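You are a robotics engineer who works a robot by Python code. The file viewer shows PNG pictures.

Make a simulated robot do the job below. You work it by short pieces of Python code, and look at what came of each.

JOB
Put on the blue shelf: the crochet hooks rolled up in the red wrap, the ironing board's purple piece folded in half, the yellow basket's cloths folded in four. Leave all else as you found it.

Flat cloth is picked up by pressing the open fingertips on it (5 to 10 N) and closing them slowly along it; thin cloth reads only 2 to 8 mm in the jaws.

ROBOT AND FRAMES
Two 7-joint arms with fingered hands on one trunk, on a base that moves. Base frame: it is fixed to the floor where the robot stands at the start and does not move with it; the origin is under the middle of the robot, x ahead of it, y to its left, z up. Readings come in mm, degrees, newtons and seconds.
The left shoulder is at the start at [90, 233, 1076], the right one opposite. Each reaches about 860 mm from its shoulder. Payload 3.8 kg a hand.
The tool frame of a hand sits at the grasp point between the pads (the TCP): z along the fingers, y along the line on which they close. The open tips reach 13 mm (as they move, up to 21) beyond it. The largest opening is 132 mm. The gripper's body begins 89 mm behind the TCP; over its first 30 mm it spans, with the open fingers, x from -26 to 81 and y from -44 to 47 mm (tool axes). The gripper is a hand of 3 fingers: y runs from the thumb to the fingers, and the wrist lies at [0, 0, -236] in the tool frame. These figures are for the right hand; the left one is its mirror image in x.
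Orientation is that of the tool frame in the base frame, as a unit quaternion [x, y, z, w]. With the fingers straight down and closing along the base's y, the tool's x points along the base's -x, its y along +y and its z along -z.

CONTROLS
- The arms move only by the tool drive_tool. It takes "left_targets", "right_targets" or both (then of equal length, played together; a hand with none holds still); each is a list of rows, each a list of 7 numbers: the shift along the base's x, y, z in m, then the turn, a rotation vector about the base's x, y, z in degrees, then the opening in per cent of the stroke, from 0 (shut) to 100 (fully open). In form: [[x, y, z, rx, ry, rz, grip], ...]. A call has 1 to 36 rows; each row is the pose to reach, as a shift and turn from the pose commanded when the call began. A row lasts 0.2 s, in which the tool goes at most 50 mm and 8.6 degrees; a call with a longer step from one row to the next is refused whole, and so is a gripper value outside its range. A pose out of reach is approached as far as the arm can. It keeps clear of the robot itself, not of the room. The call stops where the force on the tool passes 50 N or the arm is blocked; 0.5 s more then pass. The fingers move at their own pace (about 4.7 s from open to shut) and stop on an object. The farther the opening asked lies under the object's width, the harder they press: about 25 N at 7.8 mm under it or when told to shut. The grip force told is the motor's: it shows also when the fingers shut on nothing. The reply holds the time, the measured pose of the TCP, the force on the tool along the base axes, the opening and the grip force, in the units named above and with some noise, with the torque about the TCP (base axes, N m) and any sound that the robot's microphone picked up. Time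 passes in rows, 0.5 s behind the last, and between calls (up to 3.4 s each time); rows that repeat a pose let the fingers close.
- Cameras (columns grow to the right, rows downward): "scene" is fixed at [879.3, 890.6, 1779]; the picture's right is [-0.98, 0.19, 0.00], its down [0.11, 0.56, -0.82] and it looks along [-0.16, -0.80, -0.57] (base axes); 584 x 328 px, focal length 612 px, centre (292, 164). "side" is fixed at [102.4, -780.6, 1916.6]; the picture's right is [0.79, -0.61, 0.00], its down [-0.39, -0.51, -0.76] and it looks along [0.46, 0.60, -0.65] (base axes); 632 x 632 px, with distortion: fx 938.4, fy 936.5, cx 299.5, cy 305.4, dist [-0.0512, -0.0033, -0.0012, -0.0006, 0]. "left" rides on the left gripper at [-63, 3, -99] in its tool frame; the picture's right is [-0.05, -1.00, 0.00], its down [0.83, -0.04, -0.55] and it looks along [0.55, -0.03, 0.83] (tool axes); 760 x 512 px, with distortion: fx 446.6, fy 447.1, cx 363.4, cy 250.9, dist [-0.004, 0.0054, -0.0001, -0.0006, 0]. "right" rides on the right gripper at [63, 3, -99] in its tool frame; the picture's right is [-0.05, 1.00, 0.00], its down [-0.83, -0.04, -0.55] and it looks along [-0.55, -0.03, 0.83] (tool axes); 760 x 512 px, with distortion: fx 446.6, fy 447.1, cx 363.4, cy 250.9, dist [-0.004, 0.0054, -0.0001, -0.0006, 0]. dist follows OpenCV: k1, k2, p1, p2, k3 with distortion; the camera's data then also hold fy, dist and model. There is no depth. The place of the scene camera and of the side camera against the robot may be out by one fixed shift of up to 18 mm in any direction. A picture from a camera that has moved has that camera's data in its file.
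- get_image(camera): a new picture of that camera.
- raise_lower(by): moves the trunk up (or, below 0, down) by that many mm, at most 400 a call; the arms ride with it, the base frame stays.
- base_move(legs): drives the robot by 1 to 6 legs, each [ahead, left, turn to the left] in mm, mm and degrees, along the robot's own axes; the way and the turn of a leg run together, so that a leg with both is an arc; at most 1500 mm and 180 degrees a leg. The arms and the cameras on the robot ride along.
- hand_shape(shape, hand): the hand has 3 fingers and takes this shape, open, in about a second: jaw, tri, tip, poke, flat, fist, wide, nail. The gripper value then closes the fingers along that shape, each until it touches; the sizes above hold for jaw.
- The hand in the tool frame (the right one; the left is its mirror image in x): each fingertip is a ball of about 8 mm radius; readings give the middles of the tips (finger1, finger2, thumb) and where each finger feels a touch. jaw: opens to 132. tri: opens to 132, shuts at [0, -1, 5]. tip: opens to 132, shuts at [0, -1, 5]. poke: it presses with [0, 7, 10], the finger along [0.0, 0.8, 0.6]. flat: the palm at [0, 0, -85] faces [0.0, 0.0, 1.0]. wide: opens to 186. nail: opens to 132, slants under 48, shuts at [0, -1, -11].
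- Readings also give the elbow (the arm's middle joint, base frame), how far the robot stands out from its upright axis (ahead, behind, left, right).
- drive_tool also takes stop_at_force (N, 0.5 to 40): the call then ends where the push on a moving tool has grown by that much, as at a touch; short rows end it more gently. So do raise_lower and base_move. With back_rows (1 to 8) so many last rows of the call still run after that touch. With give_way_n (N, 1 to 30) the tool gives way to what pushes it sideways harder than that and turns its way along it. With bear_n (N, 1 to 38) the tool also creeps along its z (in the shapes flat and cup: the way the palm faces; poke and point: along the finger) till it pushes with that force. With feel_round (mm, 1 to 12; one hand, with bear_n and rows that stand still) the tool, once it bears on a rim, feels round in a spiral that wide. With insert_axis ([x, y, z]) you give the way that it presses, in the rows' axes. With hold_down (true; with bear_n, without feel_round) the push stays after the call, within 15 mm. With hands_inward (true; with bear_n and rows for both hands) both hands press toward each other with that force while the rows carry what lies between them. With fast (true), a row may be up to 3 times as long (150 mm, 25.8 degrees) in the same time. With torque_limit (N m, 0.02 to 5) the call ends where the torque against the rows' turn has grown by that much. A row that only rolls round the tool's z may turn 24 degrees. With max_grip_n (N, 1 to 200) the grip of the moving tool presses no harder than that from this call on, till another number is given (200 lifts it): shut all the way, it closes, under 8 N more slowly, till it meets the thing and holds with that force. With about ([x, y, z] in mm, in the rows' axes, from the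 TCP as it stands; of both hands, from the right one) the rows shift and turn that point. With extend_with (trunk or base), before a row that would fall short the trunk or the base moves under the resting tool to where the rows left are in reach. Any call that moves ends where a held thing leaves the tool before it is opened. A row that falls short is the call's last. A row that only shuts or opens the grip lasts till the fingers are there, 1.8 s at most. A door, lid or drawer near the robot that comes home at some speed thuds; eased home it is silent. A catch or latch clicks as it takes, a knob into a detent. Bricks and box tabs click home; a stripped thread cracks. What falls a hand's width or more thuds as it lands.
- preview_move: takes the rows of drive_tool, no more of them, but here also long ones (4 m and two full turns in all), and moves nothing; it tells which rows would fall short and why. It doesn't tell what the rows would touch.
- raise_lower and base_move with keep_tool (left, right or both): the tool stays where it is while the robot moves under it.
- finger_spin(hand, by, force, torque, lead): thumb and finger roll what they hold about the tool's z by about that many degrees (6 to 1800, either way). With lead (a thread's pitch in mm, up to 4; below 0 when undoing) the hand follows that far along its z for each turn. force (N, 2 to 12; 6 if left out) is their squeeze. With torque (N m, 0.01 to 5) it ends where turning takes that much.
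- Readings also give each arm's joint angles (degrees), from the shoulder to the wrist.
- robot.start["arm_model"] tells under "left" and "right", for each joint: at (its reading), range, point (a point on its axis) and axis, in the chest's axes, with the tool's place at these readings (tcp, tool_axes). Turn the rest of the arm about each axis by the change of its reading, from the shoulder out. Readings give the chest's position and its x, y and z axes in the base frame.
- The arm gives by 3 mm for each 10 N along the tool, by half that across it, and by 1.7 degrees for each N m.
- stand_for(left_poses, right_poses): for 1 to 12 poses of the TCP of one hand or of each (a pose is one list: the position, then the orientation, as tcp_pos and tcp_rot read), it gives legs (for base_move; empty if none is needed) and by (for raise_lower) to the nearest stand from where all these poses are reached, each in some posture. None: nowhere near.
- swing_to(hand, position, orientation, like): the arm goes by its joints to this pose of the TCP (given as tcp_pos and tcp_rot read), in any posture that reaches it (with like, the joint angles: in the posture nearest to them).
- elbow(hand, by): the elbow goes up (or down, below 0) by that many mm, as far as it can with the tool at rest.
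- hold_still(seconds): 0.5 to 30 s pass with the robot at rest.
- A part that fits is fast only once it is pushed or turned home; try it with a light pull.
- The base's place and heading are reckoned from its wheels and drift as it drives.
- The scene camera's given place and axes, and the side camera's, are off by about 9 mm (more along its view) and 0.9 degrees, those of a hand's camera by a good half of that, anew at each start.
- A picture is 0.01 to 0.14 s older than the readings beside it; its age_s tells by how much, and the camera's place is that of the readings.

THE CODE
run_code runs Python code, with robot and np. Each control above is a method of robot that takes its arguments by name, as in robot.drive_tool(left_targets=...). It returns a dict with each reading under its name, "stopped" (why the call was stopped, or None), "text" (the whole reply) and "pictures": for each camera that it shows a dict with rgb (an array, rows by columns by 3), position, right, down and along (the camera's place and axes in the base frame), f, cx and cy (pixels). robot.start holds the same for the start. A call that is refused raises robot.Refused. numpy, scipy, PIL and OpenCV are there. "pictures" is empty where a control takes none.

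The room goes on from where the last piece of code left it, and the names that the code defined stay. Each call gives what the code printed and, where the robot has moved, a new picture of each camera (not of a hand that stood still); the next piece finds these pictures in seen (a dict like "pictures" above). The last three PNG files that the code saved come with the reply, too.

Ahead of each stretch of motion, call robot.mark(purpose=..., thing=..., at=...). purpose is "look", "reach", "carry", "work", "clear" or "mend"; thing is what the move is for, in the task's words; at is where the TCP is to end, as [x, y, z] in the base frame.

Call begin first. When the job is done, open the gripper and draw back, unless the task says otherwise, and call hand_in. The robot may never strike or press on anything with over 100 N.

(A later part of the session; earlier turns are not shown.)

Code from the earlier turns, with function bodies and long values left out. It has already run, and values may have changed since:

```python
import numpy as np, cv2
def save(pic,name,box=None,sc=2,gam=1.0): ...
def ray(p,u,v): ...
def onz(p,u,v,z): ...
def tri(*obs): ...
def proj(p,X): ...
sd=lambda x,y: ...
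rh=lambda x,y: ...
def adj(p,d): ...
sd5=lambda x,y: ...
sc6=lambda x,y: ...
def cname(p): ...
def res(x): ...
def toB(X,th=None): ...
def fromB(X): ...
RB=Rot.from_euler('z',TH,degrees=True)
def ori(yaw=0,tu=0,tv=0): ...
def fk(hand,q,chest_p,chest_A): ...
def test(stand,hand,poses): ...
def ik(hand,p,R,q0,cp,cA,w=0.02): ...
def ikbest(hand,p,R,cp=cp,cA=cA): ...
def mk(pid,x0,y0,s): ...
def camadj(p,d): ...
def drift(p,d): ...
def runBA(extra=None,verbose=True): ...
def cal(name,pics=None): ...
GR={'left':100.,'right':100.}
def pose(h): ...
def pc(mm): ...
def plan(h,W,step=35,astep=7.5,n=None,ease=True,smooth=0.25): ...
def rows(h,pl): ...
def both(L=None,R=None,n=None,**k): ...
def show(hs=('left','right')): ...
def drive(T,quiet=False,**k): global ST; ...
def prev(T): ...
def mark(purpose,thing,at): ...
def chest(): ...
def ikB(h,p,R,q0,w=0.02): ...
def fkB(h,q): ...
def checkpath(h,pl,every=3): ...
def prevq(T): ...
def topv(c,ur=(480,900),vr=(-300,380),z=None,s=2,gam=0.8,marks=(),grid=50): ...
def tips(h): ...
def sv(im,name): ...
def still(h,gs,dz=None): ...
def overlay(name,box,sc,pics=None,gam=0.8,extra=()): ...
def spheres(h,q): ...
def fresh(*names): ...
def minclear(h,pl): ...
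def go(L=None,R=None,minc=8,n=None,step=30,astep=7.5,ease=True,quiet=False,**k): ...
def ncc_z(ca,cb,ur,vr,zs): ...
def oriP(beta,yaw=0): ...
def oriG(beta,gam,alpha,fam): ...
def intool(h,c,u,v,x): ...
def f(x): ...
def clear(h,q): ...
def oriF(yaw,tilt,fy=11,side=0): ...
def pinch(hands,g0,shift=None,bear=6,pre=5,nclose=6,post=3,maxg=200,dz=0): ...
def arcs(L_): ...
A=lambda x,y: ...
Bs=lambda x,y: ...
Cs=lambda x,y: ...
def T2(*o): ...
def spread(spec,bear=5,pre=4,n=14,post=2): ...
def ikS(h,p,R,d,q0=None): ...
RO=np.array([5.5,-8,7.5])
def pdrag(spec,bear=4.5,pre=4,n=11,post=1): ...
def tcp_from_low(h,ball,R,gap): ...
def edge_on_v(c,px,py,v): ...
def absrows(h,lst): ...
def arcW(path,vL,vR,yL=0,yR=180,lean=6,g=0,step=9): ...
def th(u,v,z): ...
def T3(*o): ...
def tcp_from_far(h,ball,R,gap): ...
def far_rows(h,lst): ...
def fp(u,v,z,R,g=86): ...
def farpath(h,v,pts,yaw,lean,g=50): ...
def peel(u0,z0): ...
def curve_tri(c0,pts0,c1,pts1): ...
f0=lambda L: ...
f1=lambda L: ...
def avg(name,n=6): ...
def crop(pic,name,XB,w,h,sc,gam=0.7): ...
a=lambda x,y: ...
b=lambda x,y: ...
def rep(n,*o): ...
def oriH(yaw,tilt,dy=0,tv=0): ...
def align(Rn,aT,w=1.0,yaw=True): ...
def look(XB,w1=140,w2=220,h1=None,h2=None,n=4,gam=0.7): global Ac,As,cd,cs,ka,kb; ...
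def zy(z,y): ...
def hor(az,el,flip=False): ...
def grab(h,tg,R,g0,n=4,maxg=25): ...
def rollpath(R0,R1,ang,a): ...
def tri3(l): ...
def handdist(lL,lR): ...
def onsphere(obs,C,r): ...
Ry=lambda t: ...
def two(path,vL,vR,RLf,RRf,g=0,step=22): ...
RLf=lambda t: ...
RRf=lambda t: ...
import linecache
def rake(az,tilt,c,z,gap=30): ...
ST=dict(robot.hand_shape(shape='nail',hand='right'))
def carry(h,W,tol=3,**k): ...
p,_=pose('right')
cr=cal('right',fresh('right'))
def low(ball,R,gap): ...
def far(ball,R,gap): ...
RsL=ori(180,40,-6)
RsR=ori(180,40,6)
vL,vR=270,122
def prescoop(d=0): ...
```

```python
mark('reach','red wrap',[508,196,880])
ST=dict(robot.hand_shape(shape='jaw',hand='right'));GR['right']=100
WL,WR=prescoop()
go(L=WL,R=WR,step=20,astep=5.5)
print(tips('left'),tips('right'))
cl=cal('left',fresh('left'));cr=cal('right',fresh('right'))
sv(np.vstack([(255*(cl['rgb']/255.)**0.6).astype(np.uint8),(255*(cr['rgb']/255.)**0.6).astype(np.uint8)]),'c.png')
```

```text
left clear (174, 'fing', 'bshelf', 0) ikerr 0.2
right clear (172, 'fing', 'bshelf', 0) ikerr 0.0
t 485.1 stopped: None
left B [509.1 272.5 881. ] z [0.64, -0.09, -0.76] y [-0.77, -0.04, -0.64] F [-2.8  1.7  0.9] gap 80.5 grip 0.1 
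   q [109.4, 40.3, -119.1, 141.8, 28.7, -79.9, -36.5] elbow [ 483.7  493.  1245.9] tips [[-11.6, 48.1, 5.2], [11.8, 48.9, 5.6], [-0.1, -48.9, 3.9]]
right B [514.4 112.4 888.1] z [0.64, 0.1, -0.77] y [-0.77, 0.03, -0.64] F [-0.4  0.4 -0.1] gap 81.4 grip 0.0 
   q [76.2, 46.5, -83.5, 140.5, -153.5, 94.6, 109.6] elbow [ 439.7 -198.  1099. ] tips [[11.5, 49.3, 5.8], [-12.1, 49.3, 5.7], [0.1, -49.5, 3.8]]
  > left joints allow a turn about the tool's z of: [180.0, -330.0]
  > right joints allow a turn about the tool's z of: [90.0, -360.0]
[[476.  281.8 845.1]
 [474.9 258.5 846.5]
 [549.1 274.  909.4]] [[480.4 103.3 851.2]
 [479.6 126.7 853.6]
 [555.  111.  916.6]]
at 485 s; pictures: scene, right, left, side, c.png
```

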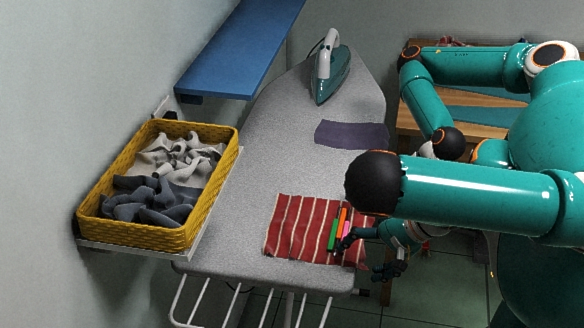

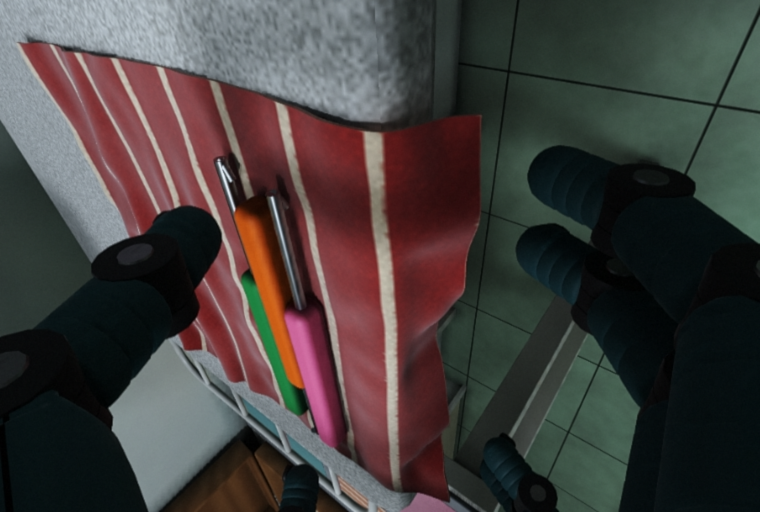

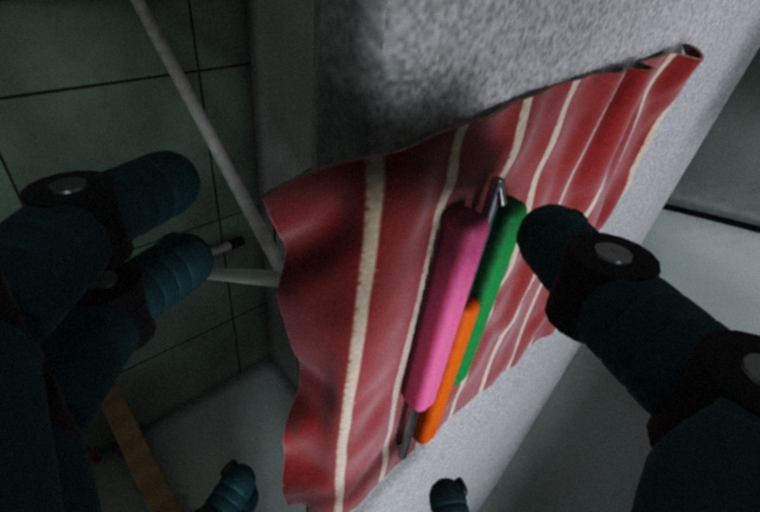

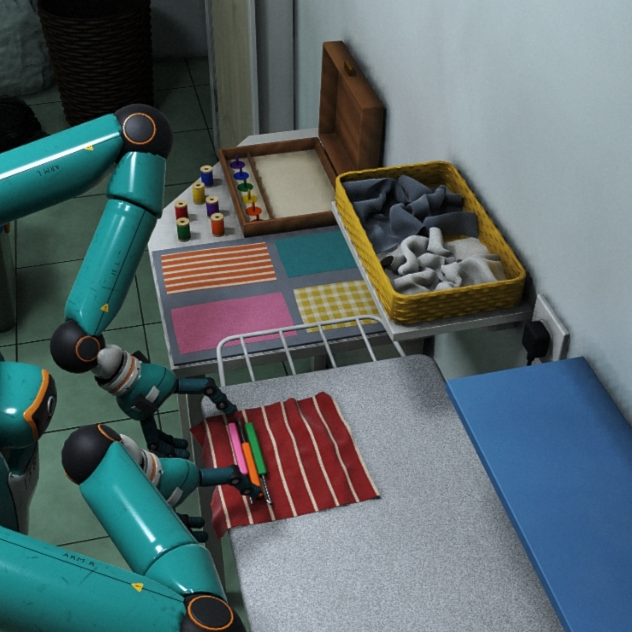

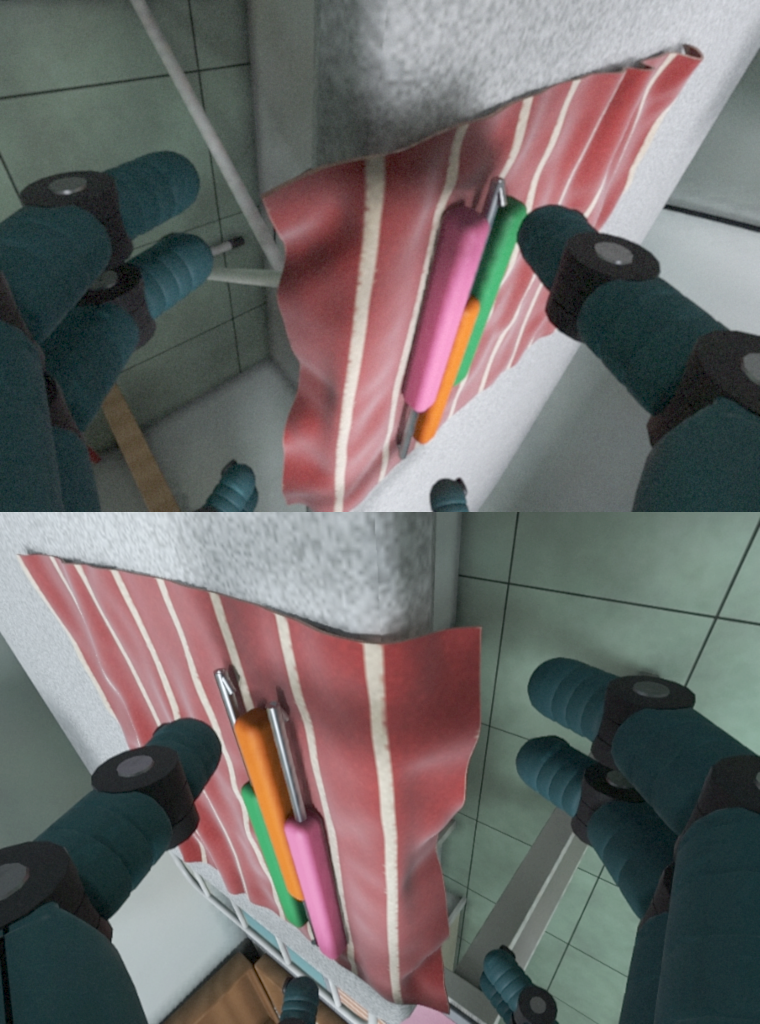

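```python
def oncyl(c,px,u0,z0,r):
    o,d=ray(c,*px);o=toB(o);d=RB.inv().apply(d)
    o2=np.array([o[0]-u0,o[2]-z0]);d2=np.array([d[0],d[2]]);A_=d2@d2;B_=o2@d2;C_=o2@o2-r*r;D=B_*B_-A_*C_
    return [(o+d*(-B_+s_*np.sqrt(max(D,0)))/A_).round(0).tolist() for s_ in(-1,1)],round(D/A_)
print('stripe L',[toB(onz(cl,*px,879)).round(0) for px in((375,158),(368,260),(355,380))])
print('stripe R',[toB(onz(cr,*px,885)).round(0) for px in((373,135),(384,260),(391,380))])
for px in ((263,198),(280,240),(280,280),(285,330),(299,380)): print('L',px,oncyl(cl,px,513,879,27))
for px in ((481,116),(479,200),(466,260),(463,300),(438,330),(445,420)): print('R',px,oncyl(cr,px,517,885,27))
```

```text
stripe L [array([511., 294., 879.]), array([513., 261., 879.]), array([513., 203., 879.])]
stripe R [array([513.,  87., 885.]), array([512., 124., 885.]), array([513., 182., 885.])]
L (263, 198) ([[488.0, 283.0, 866.0], [488.0, 283.0, 866.0]], -54)
L (280, 240) ([[486.0, 278.0, 877.0], [498.0, 260.0, 857.0]], 133)
L (280, 280) ([[486.0, 265.0, 876.0], [497.0, 246.0, 858.0]], 108)
L (285, 330) ([[486.0, 248.0, 877.0], [498.0, 220.0, 856.0]], 146)
L (299, 380) ([[486.0, 231.0, 883.0], [506.0, 179.0, 853.0]], 328)
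R (481, 116) ([[493.0, 83.0, 873.0], [493.0, 83.0, 873.0]], -4)
R (479, 200) ([[491.0, 104.0, 873.0], [491.0, 104.0, 873.0]], -68)
R (466, 260) ([[491.0, 118.0, 879.0], [496.0, 129.0, 868.0]], 38)
R (463, 300) ([[491.0, 133.0, 879.0], [496.0, 145.0, 868.0]], 36)
R (438, 330) ([[491.0, 133.0, 892.0], [510.0, 178.0, 859.0]], 356)
R (445, 420) ([[490.0, 183.0, 887.0], [503.0, 233.0, 862.0]], 197)
at 485 s; pictures: none, as the robot has not moved
```

```python
sc=[(480,843,81),(491,842,79),(499,844,76),(501.5,853,70.5),(501.5,863,65),(501,873,59.5),(499.5,881,54),(498,886,48.5),(498,887,43),(500,887.5,37.5),(503,888,32),(505,888.5,26.5),(505.5,889,21),(505.5,889,15.5),(505.5,889,10),(505.5,889,4.5),(505.5,889,0),(505.5,889,0)]
OR_=np.array([1.5,0,6.5]);vL,vR=270,114
T={'left_targets':absrows('left',[(low([u,vL,z],RsL,max(g,2)),RsL,pc(g)) for u,z,g in sc]),
   'right_targets':absrows('right',[(low(np.array([u,vR,z])+OR_,RsR,max(g,2)),RsR,pc(g)) for u,z,g in sc])}
t=robot.preview_move(**T)['text'];print(t[:100])
mark('reach','red wrap',[510,270,899])
r=drive(T,max_grip_n=25)
```

```text
every row is in reach
left fingertips at the last pose, as now bent (base frame): [[549.0, 65.0, 863
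t 489.1 stopped: None
left B [510.  270.5 898.4] z [0.64, -0.1, -0.76] y [-0.77, -0.03, -0.64] F [-3.   1.5  0.8] gap 0.0 grip 4.0 
   q [111.9, 41.9, -117.6, 143.1, 31.4, -78.9, -37.9] elbow [ 479.9  496.8 1262.1] tips [[-12.9, 4.6, 6.1], [11.6, 5.6, 6.2], [0.3, -6.0, 5.4]]
right B [511.9 113.2 905.1] z [0.64, 0.1, -0.76] y [-0.77, 0.04, -0.64] F [-0.3  0.7 -0.1] gap 0.0 grip 2.5 
   q [77.8, 46.7, -82.0, 142.3, -151.2, 96.5, 110.0] elbow [ 443.4 -196.3 1108.1] tips [[12.0, 6.0, 7.2], [-12.5, 6.3, 5.8], [-0.4, -6.9, 5.2]]
  > left joints allow a turn about the tool's z of: [180.0, -330.0]
  > right joints allow a turn about the tool's z of: [90.0, -360.0]
at 489 s; pictures: scene, right, left, side
```

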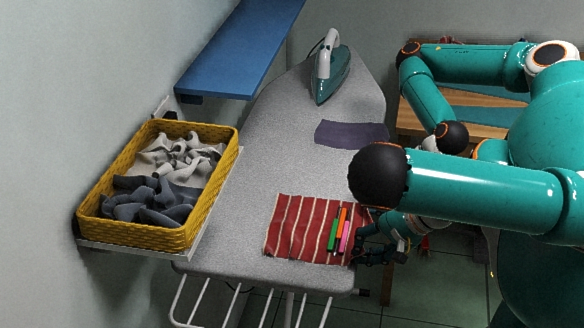

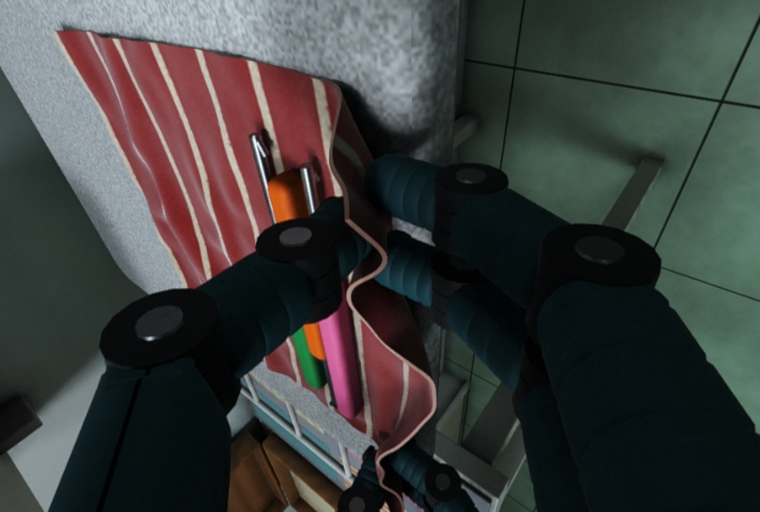

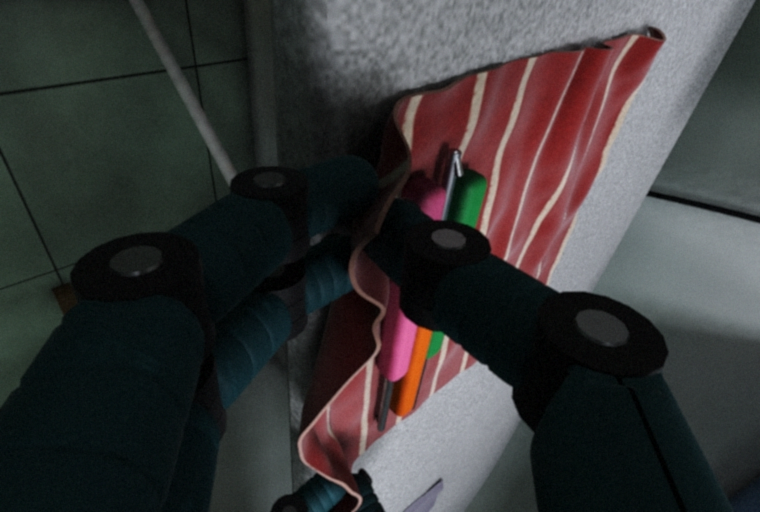

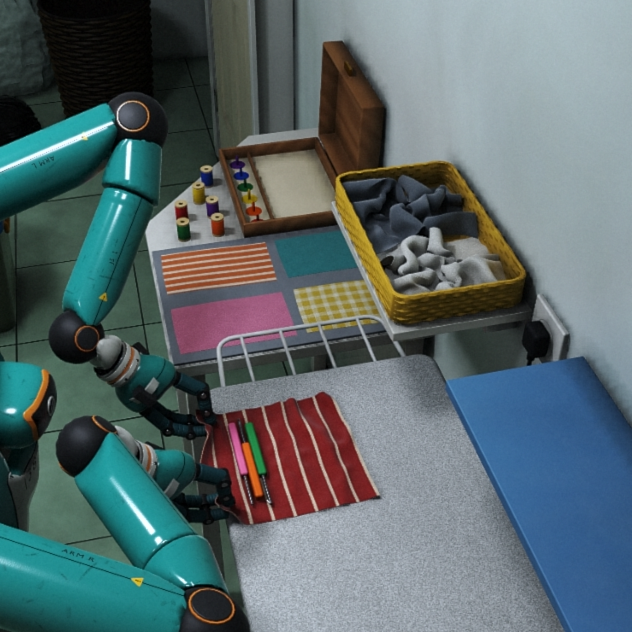

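```python
path=[(521,906,30),(536,913,17),(551,911,4),(560,906,-7),(565,903,-11)]
WL=[];WR=[]
for i,(u,z,t) in enumerate(path):
    RL=ori(180,t,-6);RR=ori(180,t,6);k=min(1,(i+1)/2);off=OR_+(np.array([4,0,7.5])-OR_)*(i+1)/5
    WL.append((np.array([u,270+2.5*k,z])-RL.apply([0,0,5]),RL,0,9));WR.append((np.array([u,114-2.5*k,z])+off-RR.apply([0,0,5]),RR,0,9))
mark('work','red wrap',[565,272,908])
go(L=WL,R=WR,step=8,astep=6)
```

```text
left clear (114, 'fore', 'basket', 10) ikerr 0.1
right clear (134, 'fore', 'blue', 10) ikerr 0.0
t 492.4 stopped: None
left B [565.5 273.4 908. ] z [-0.19, -0.1, -0.98] y [-0.98, 0.01, 0.19] F [-0.  -1.2 -0.1] gap 0.0 grip 24.7 
   q [112.7, 47.6, -109.2, 95.8, 121.6, -61.3, -123.1] elbow [ 468.6  522.5 1275. ] tips [[-12.0, 2.1, 4.9], [12.5, 1.3, 5.3], [-0.1, -3.6, 4.3]]
right B [569.4 111.  916.5] z [-0.19, 0.11, -0.98] y [-0.98, -0.01, 0.19] F [-0.6  1.6 -0.1] gap 0.0 grip 24.8 
   q [85.2, 44.1, -67.0, 93.1, -83.7, 89.8, 65.1] elbow [ 462.1 -171.7 1146. ] tips [[12.3, 3.6, 4.6], [-11.6, 2.9, 4.6], [-0.1, -4.6, 3.4]]
  > left joints allow a turn about the tool's z of: [50.0, -320.0]
  > right joints allow a turn about the tool's z of: [110.0, -230.0]
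at 492 s; pictures: scene, right, left, side
```

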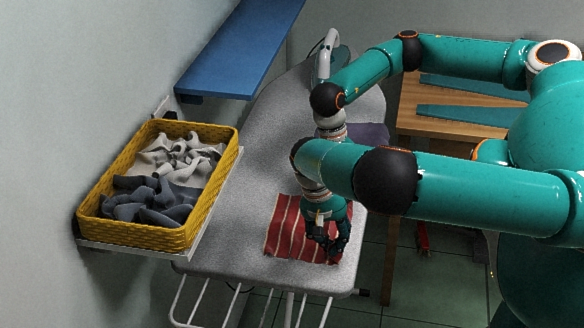

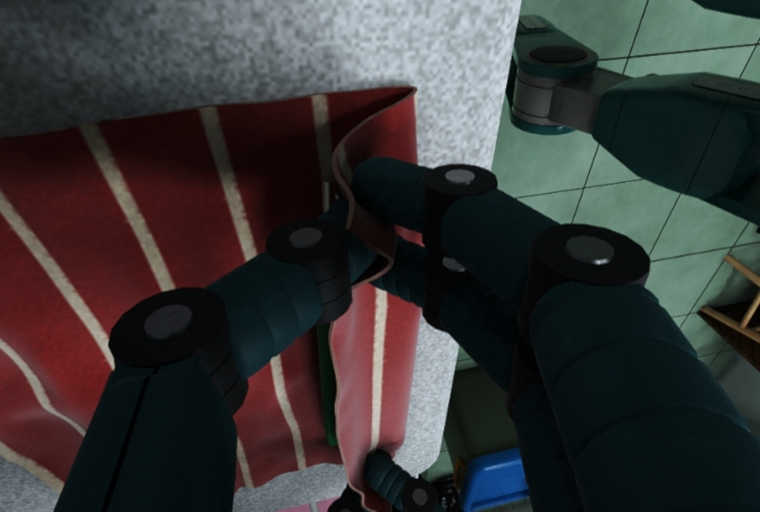

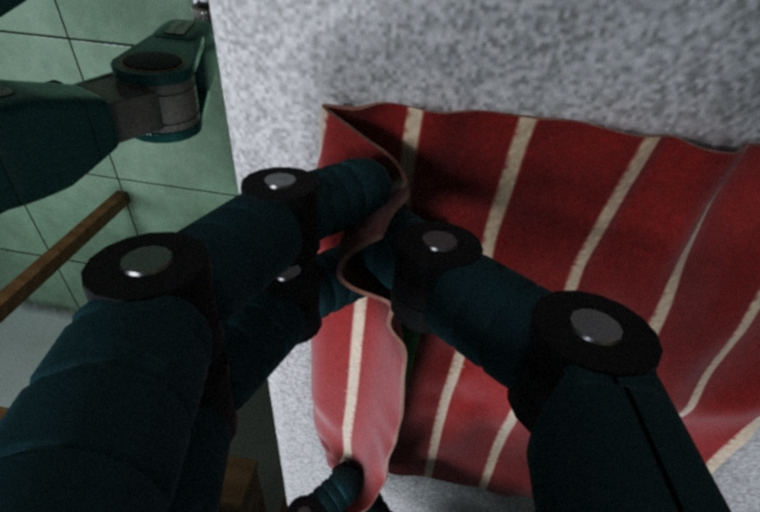

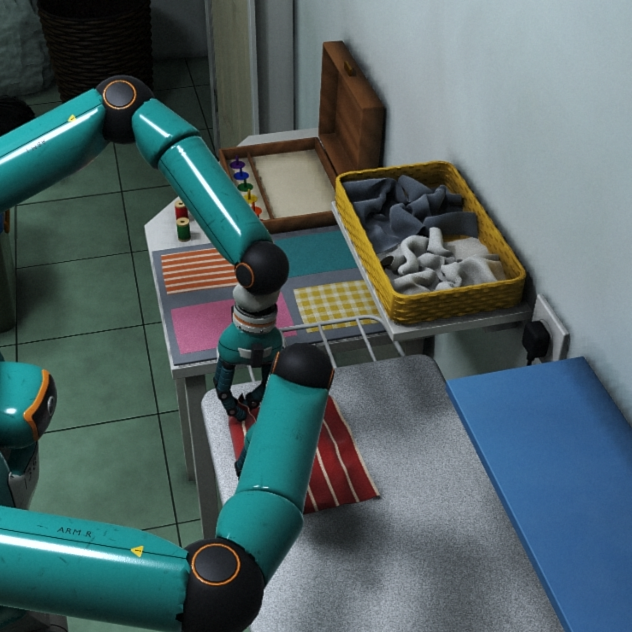

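```python
sc=[(560.5,903,6,-11),(561,902.5,12,-10),(565,901.5,17.5,-8),(571,900.5,23,-6),(577,900,27,-4),(583,899.5,30,-2),(587,899,33,0),(589,905,34,0),(597,918,34,0),(615,928,34,0),(636,928,34,0),(652,922,34,0),(657,917,34,0)]
lL=[];lR=[]
for i,(u,z,g,t) in enumerate(sc):
    k=min(1,(12-i)/5);RL=ori(180,t,-6*k);RR=ori(180,t,6*k)
    lL.append((low([u,272.5-7*(1-k),z],RL,g),RL,pc(g)));lR.append((low(np.array([u+14*(1-k),111.5+5*(1-k),z+1])+[4,0,7.5],RR,g),RR,pc(g)))
mark('clear','red wrap',[682,265,921])
drive({'left_targets':absrows('left',lL),'right_targets':absrows('right',lR)})
cl=cal('left',fresh('left'));cr=cal('right',fresh('right'));look(np.array([610,190,890]),w1=130,w2=220,n=2)
sv(np.hstack([topv(cl,ur=(520,760),vr=(60,320),s=3,z=879,grid=20,marks=tips('left')),topv(cr,ur=(520,760),vr=(60,320),s=3,z=886,grid=20,marks=tips('right'))]),'c.png')
```

```text
t 495.4 stopped: None
left B [682.2 265.2 922.1] z [0.0, -0.0, -1.0] y [-1.0, -0.0, -0.0] F [-0.7  0.3  0.1] gap 33.1 grip 0.2 
   q [113.1, 36.5, -109.4, 72.5, 117.1, -66.2, -129.5] elbow [ 484.8  462.8 1266. ] tips [[-12.2, 25.2, 4.8], [12.2, 24.5, 5.1], [0.1, -26.2, 4.2]]
right B [700.  116.2 929.2] z [0.0, -0.0, -1.0] y [-1.0, -0.0, -0.0] F [-0.5  0.3  0. ] gap 34.3 grip 0.0 
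   q [94.0, 31.5, -70.8, 63.3, -93.1, 89.7, 50.0] elbow [ 486.1  -92.4 1169. ] tips [[12.3, 25.1, 4.6], [-11.7, 24.5, 4.4], [0.1, -25.1, 3.9]]
  > left joints allow a turn about the tool's z of: [40.0, -320.0]
  > right joints allow a turn about the tool's z of: [120.0, -220.0]
at 495 s; pictures: scene, right, left, side, a.png, b.png, c.png
```

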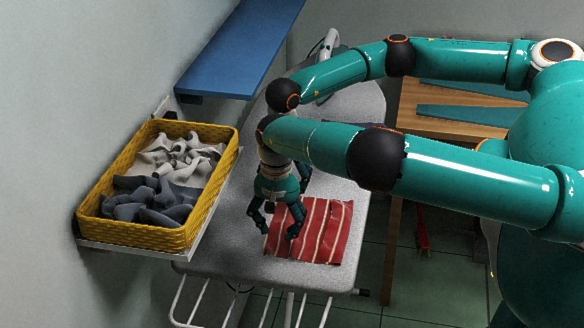

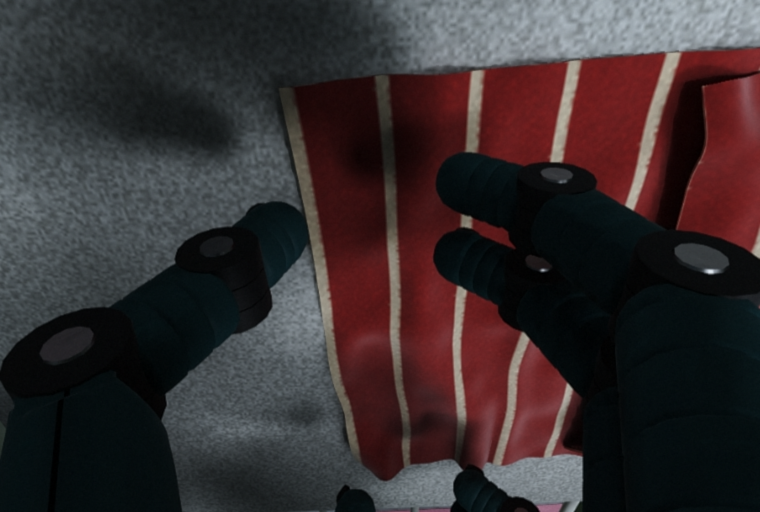

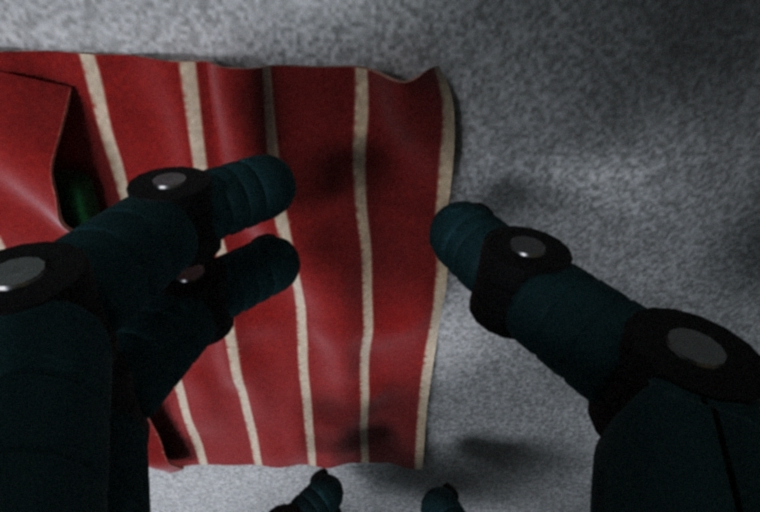

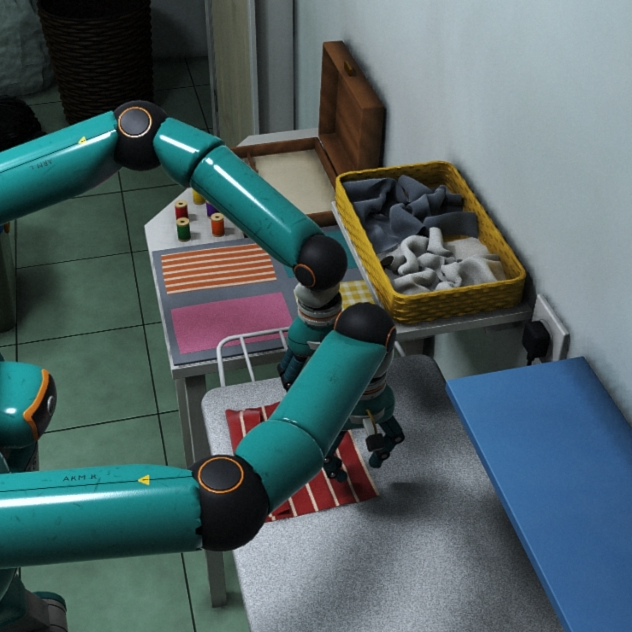

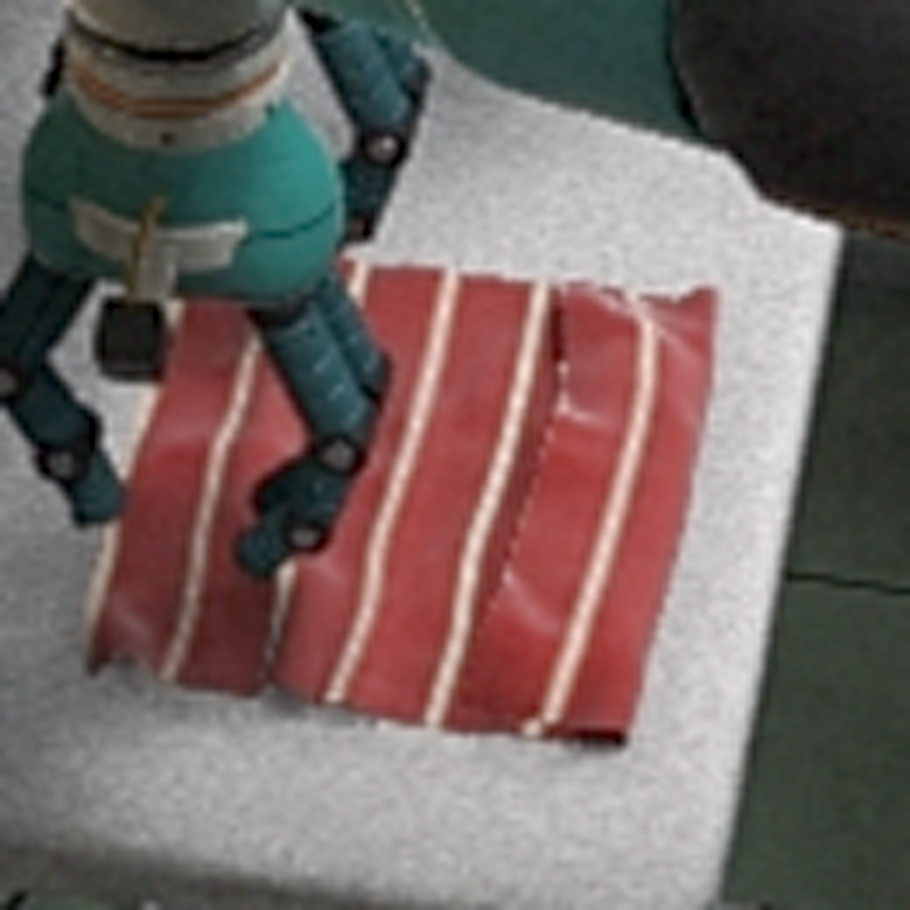

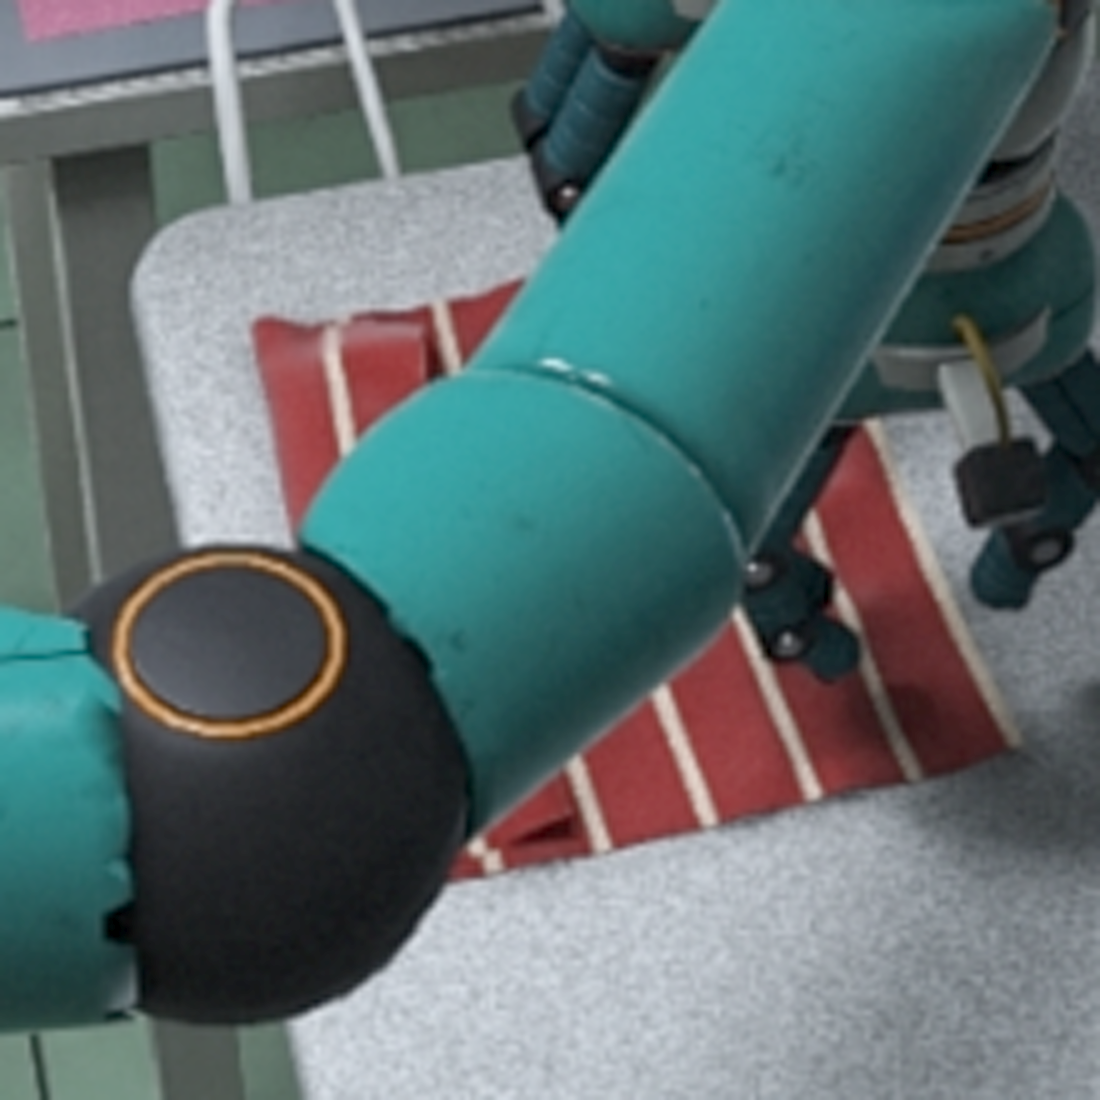

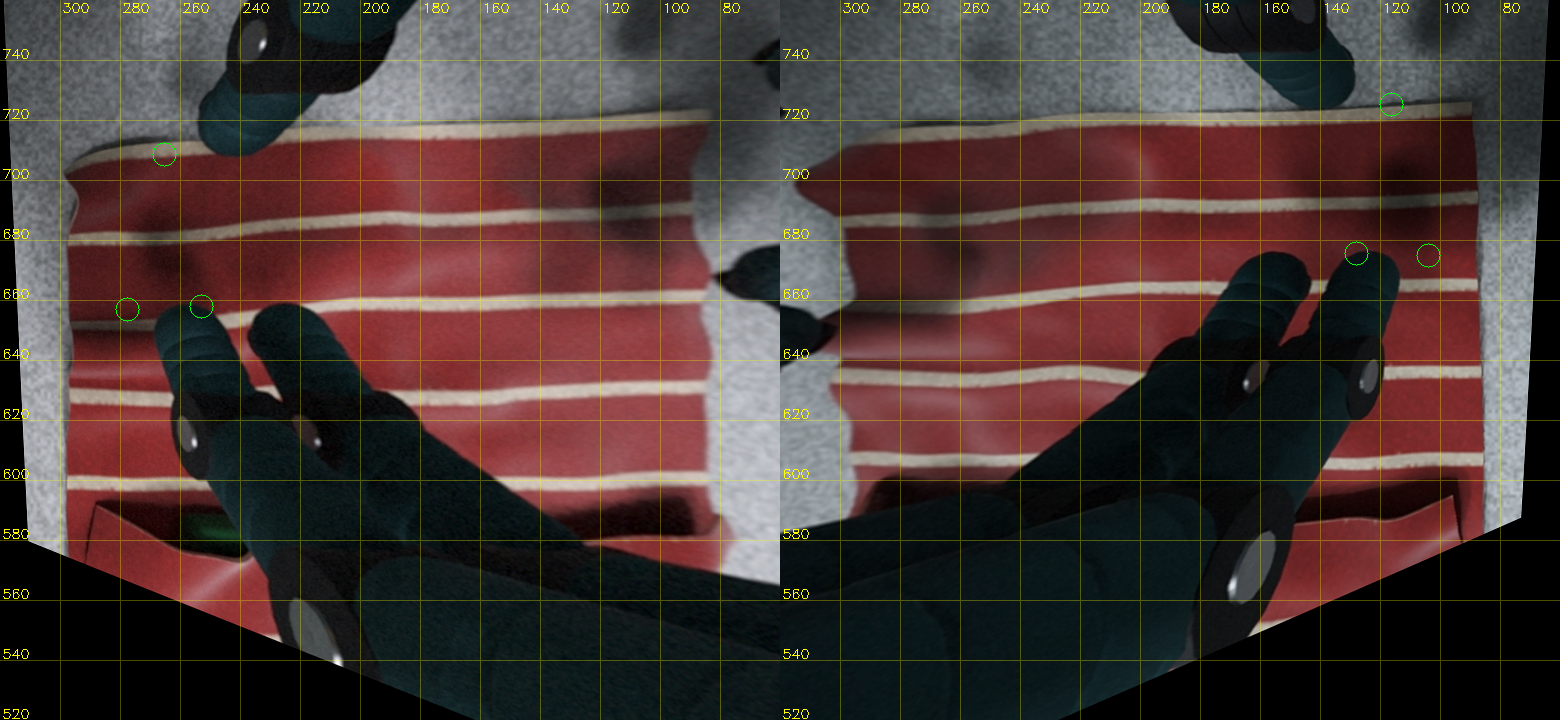

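```python
mark('reach','red wrap',[670,264,890])
go(L=[(np.array([684.5,264,896]),ori(182),pc(28),9)],R=[(np.array([697.5,119,903]),ori(181),pc(28),9)],step=9,quiet=True)
pinch(['left','right'],28,shift=[-15,0,0],bear=6,pre=5,nclose=6,post=3,maxg=25)
pL,_=pose('left');pR,_=pose('right')
mark('work','red wrap',[690,264,905])
go(L=[(pL+[3,0,7],ori(181),0,5),(np.array([684,265,906]),ori(180),0,6)],R=[(pR+[2,0,7],ori(180.5),0,5),(np.array([689.5,118,913.5]),ori(180),0,5)],step=6)
look(np.array([610,190,890]),w1=130,w2=220,n=1)
```

```text
t 500.1 stopped: None
left B [671.6 263.1 886.5] z [0.01, -0.0, -1.0] y [-1.0, -0.03, -0.01] F [ 2.  -0.2  6.5] gap 9.4 grip 25.4 
   q [110.1, 35.9, -109.6, 74.8, 113.6, -62.7, -124.9] elbow [ 488.6  464.5 1247. ] tips [[-12.0, 6.3, 1.5], [12.3, 5.4, 2.4], [0.3, -5.7, -1.1]]
right B [682.3 119.2 897. ] z [0.0, -0.0, -1.0] y [-1.0, -0.01, -0.0] F [-2.1  0.4  6.5] gap 0.0 grip 25.2 
   q [90.8, 32.4, -72.0, 68.8, -94.9, 86.9, 52.9] elbow [ 483.  -102.6 1152. ] tips [[11.0, -0.2, 4.2], [-12.4, 1.0, 3.7], [-0.1, -2.0, 2.6]]
  > left_mean force: [2.07, -1.07, 7.8]
  > right_mean force: [0.45, 0.13, 9.39]
  > left joints allow a turn about the tool's z of: [50.0, -320.0]
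  > right joints allow a turn about the tool's z of: [120.0, -220.0]
left clear (41, 'palm', 'bshelf', 5) ikerr 0.0
right clear (73, 'hand', 'bshelf', 4) ikerr 0.0
t 502.0 stopped: None
left B [682.5 266.3 902.9] z [-0.01, 0.01, -1.0] y [-1.0, -0.01, 0.01] F [-1.   0.1 -0.3] gap 5.0 grip 24.7 
   q [110.3, 35.5, -108.0, 71.0, 115.0, -66.6, -128.9] elbow [ 487.9  461.  1249. ] tips [[-11.9, 7.3, 3.9], [11.9, 6.5, 3.4], [0.5, -3.5, 0.7]]
right B [690.2 117.1 911.1] z [-0.01, -0.01, -1.0] y [-1.0, -0.01, 0.01] F [-0.6  0.5  0. ] gap 0.0 grip 3.1 
   q [92.3, 31.9, -71.5, 66.0, -93.8, 88.4, 51.4] elbow [ 485.   -97.3 1160.1] tips [[11.4, 3.6, 4.7], [-11.7, 3.6, 4.8], [0.2, -4.4, 3.7]]
  > left joints allow a turn about the tool's z of: [40.0, -320.0]
  > right joints allow a turn about the tool's z of: [120.0, -220.0]
at 502 s; pictures: scene, right, left, side, a.png, b.png
```

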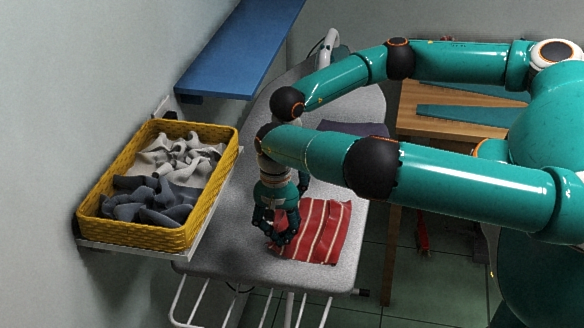

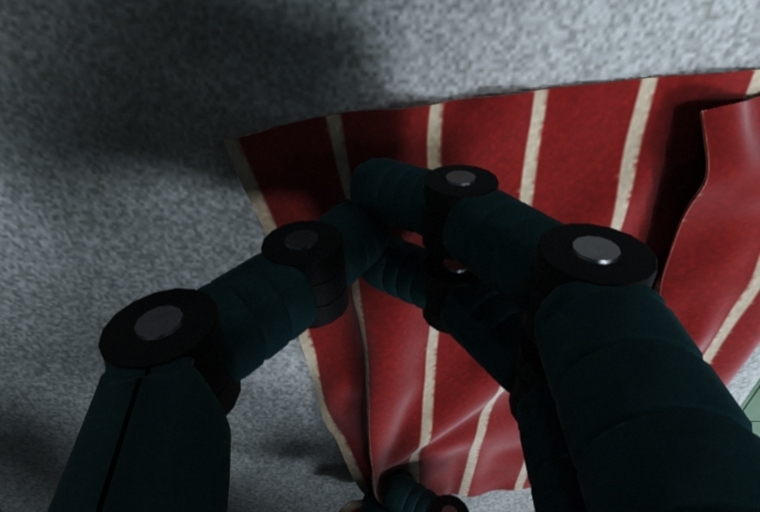

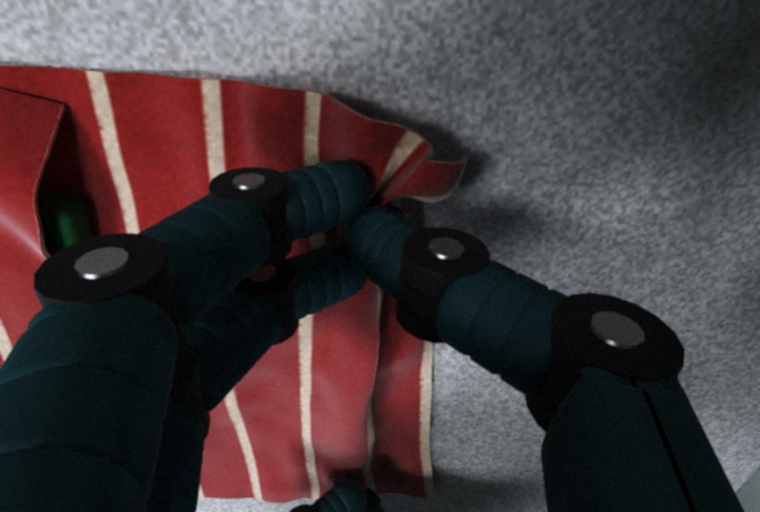

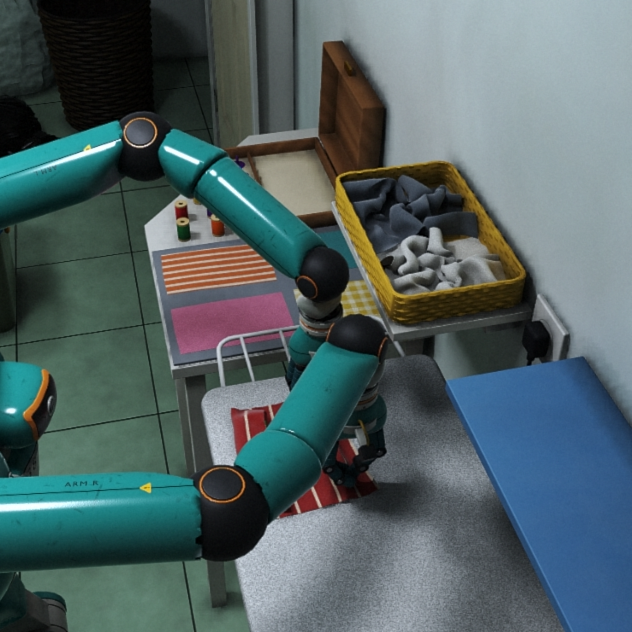

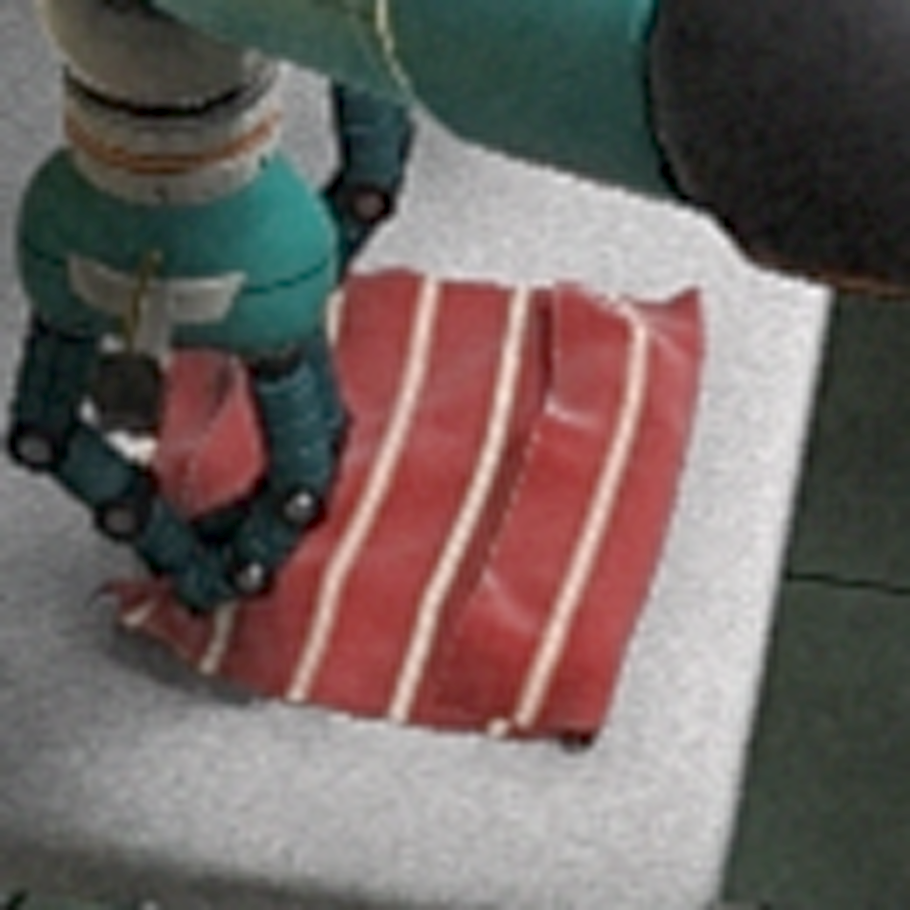

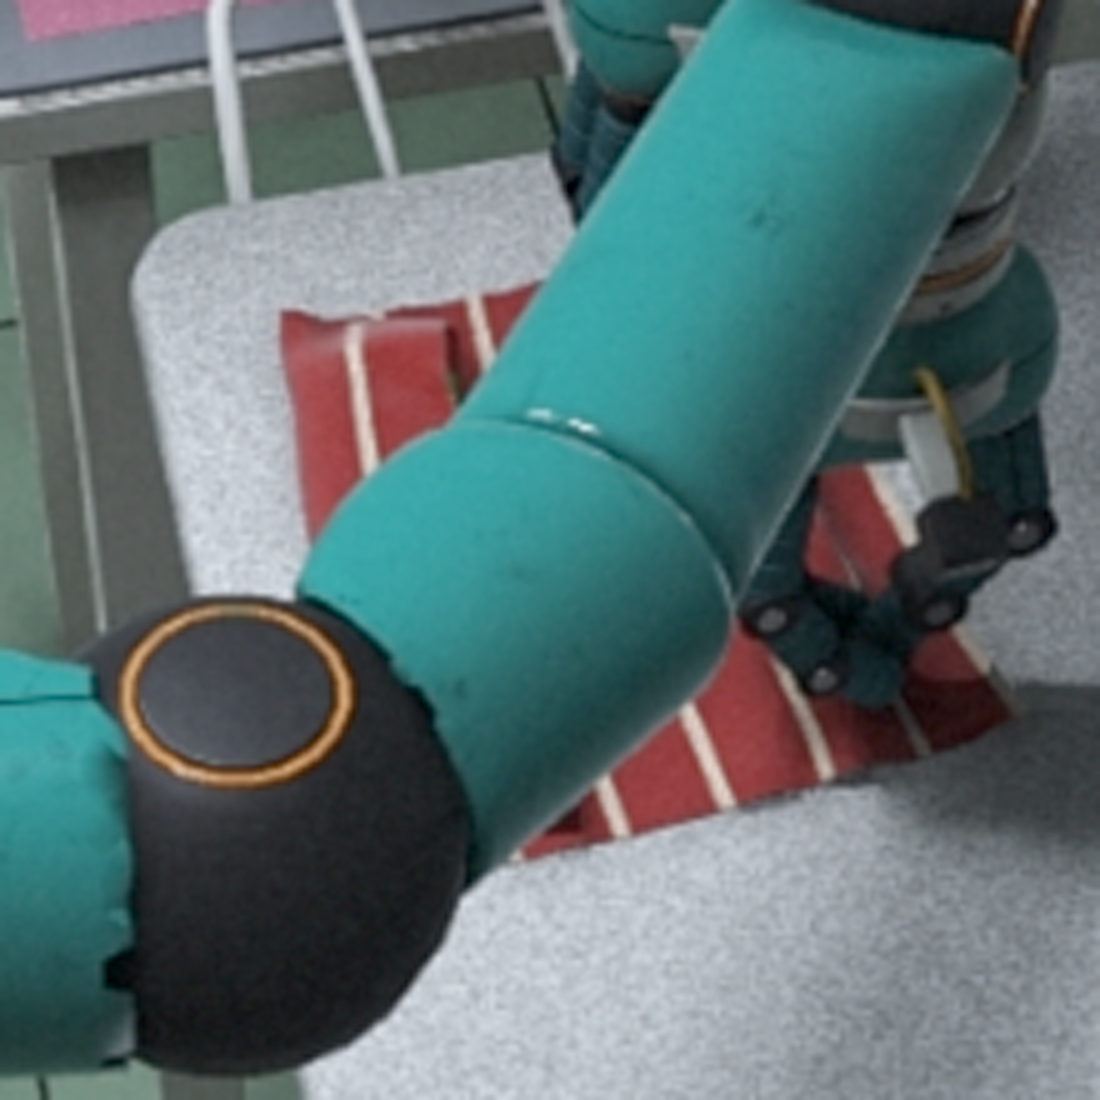

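```python
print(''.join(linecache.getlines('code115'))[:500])
cr=cal('right',fresh('right'))
sv(topv(cr,ur=(560,760),vr=(60,300),s=4,z=886,grid=20,marks=tips('right'),gam=0.6),'c.png')
```

```text
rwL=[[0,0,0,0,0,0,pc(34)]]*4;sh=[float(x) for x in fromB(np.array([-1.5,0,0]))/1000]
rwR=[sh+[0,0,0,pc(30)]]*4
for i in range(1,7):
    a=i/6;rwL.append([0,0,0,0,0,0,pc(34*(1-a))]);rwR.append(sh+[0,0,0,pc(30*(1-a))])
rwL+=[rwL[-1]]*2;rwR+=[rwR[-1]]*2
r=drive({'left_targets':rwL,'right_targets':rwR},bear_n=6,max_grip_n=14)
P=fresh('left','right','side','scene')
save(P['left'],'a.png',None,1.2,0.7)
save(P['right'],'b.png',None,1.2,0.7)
at 502 s; pictures: c.png
```

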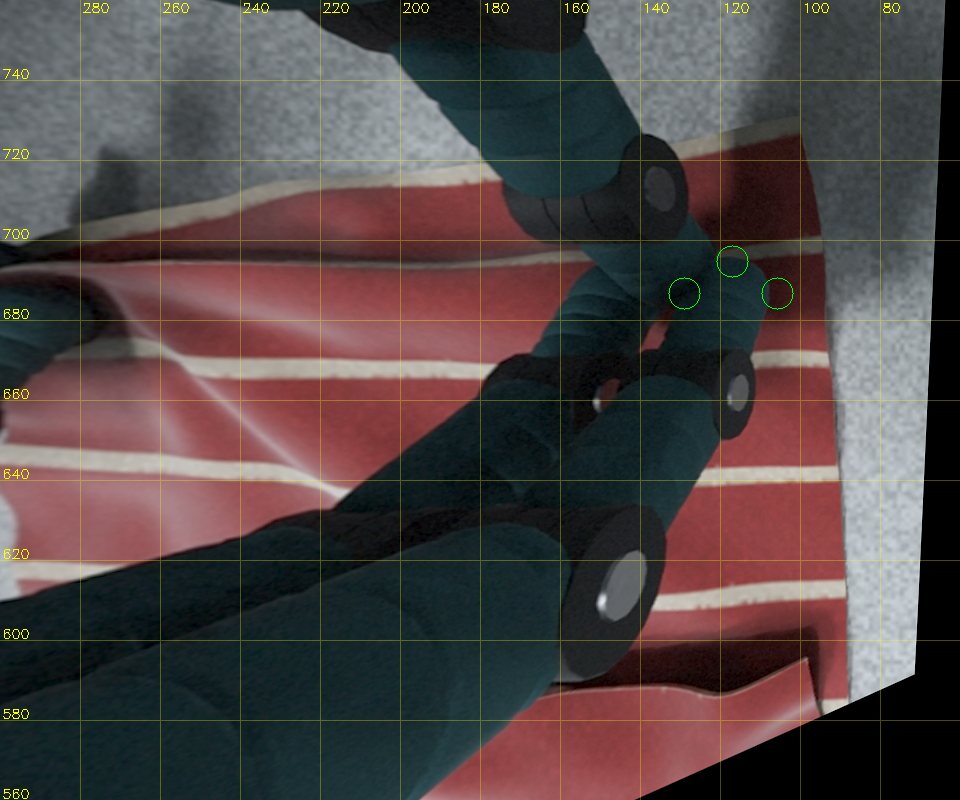

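```python
mark('mend','red wrap',[696,123,897])
go(R=[(np.array([694,121,911]),ori(183,-1),pc(26),1.2),(np.array([696,123,907]),ori(184,-1),pc(33),2),(np.array([696,123,902]),ori(184,-1),pc(33),3)],ease=False,quiet=True)
pinch(['right'],33,bear=6,pre=4,nclose=6,post=2,maxg=25)
pR,_=pose('right')
mark('work','red wrap',[692,120,911])
go(R=[(pR+[-1,0,6],ori(182),0,5),(np.array([692,120,911]),ori(180),0,5)],step=6)
look(np.array([610,190,890]),w1=130,w2=220,n=1)
```

```text
t 508.8 stopped: None
right B [695.1 123.6 895.6] z [-0.01, 0.0, -1.0] y [-1.0, -0.06, 0.01] F [-1.7 -0.1  6.4] gap 7.6 grip 25.0 
   q [91.5, 29.6, -72.0, 62.1, -94.0, 87.0, 46.3] elbow [ 485.5  -86.  1151. ] tips [[11.6, 6.9, 3.3], [-12.5, 7.5, 3.2], [-0.1, -5.1, 0.6]]
  > left_mean force: [-0.59, 0.33, -0.08]
  > right_mean force: [-0.67, 0.74, 5.04]
  > right joints allow a turn about the tool's z of: [130.0, -210.0]
right clear (64, 'hand', 'bshelf', 0) ikerr 0.0
t 510.0 stopped: None
right B [692.9 120.5 908.3] z [0.0, 0.0, -1.0] y [-1.0, -0.0, -0.0] F [-0.9  2.  -0.1] gap 7.3 grip 25.2 
   q [92.2, 31.3, -71.7, 65.1, -94.0, 87.7, 51.3] elbow [ 484.6  -94.2 1158. ] tips [[11.6, 6.9, 3.3], [-12.5, 7.5, 3.2], [-0.1, -5.1, 0.6]]
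  > right joints allow a turn about the tool's z of: [120.0, -220.0]
at 510 s; pictures: scene, right, side, a.png, b.png
```

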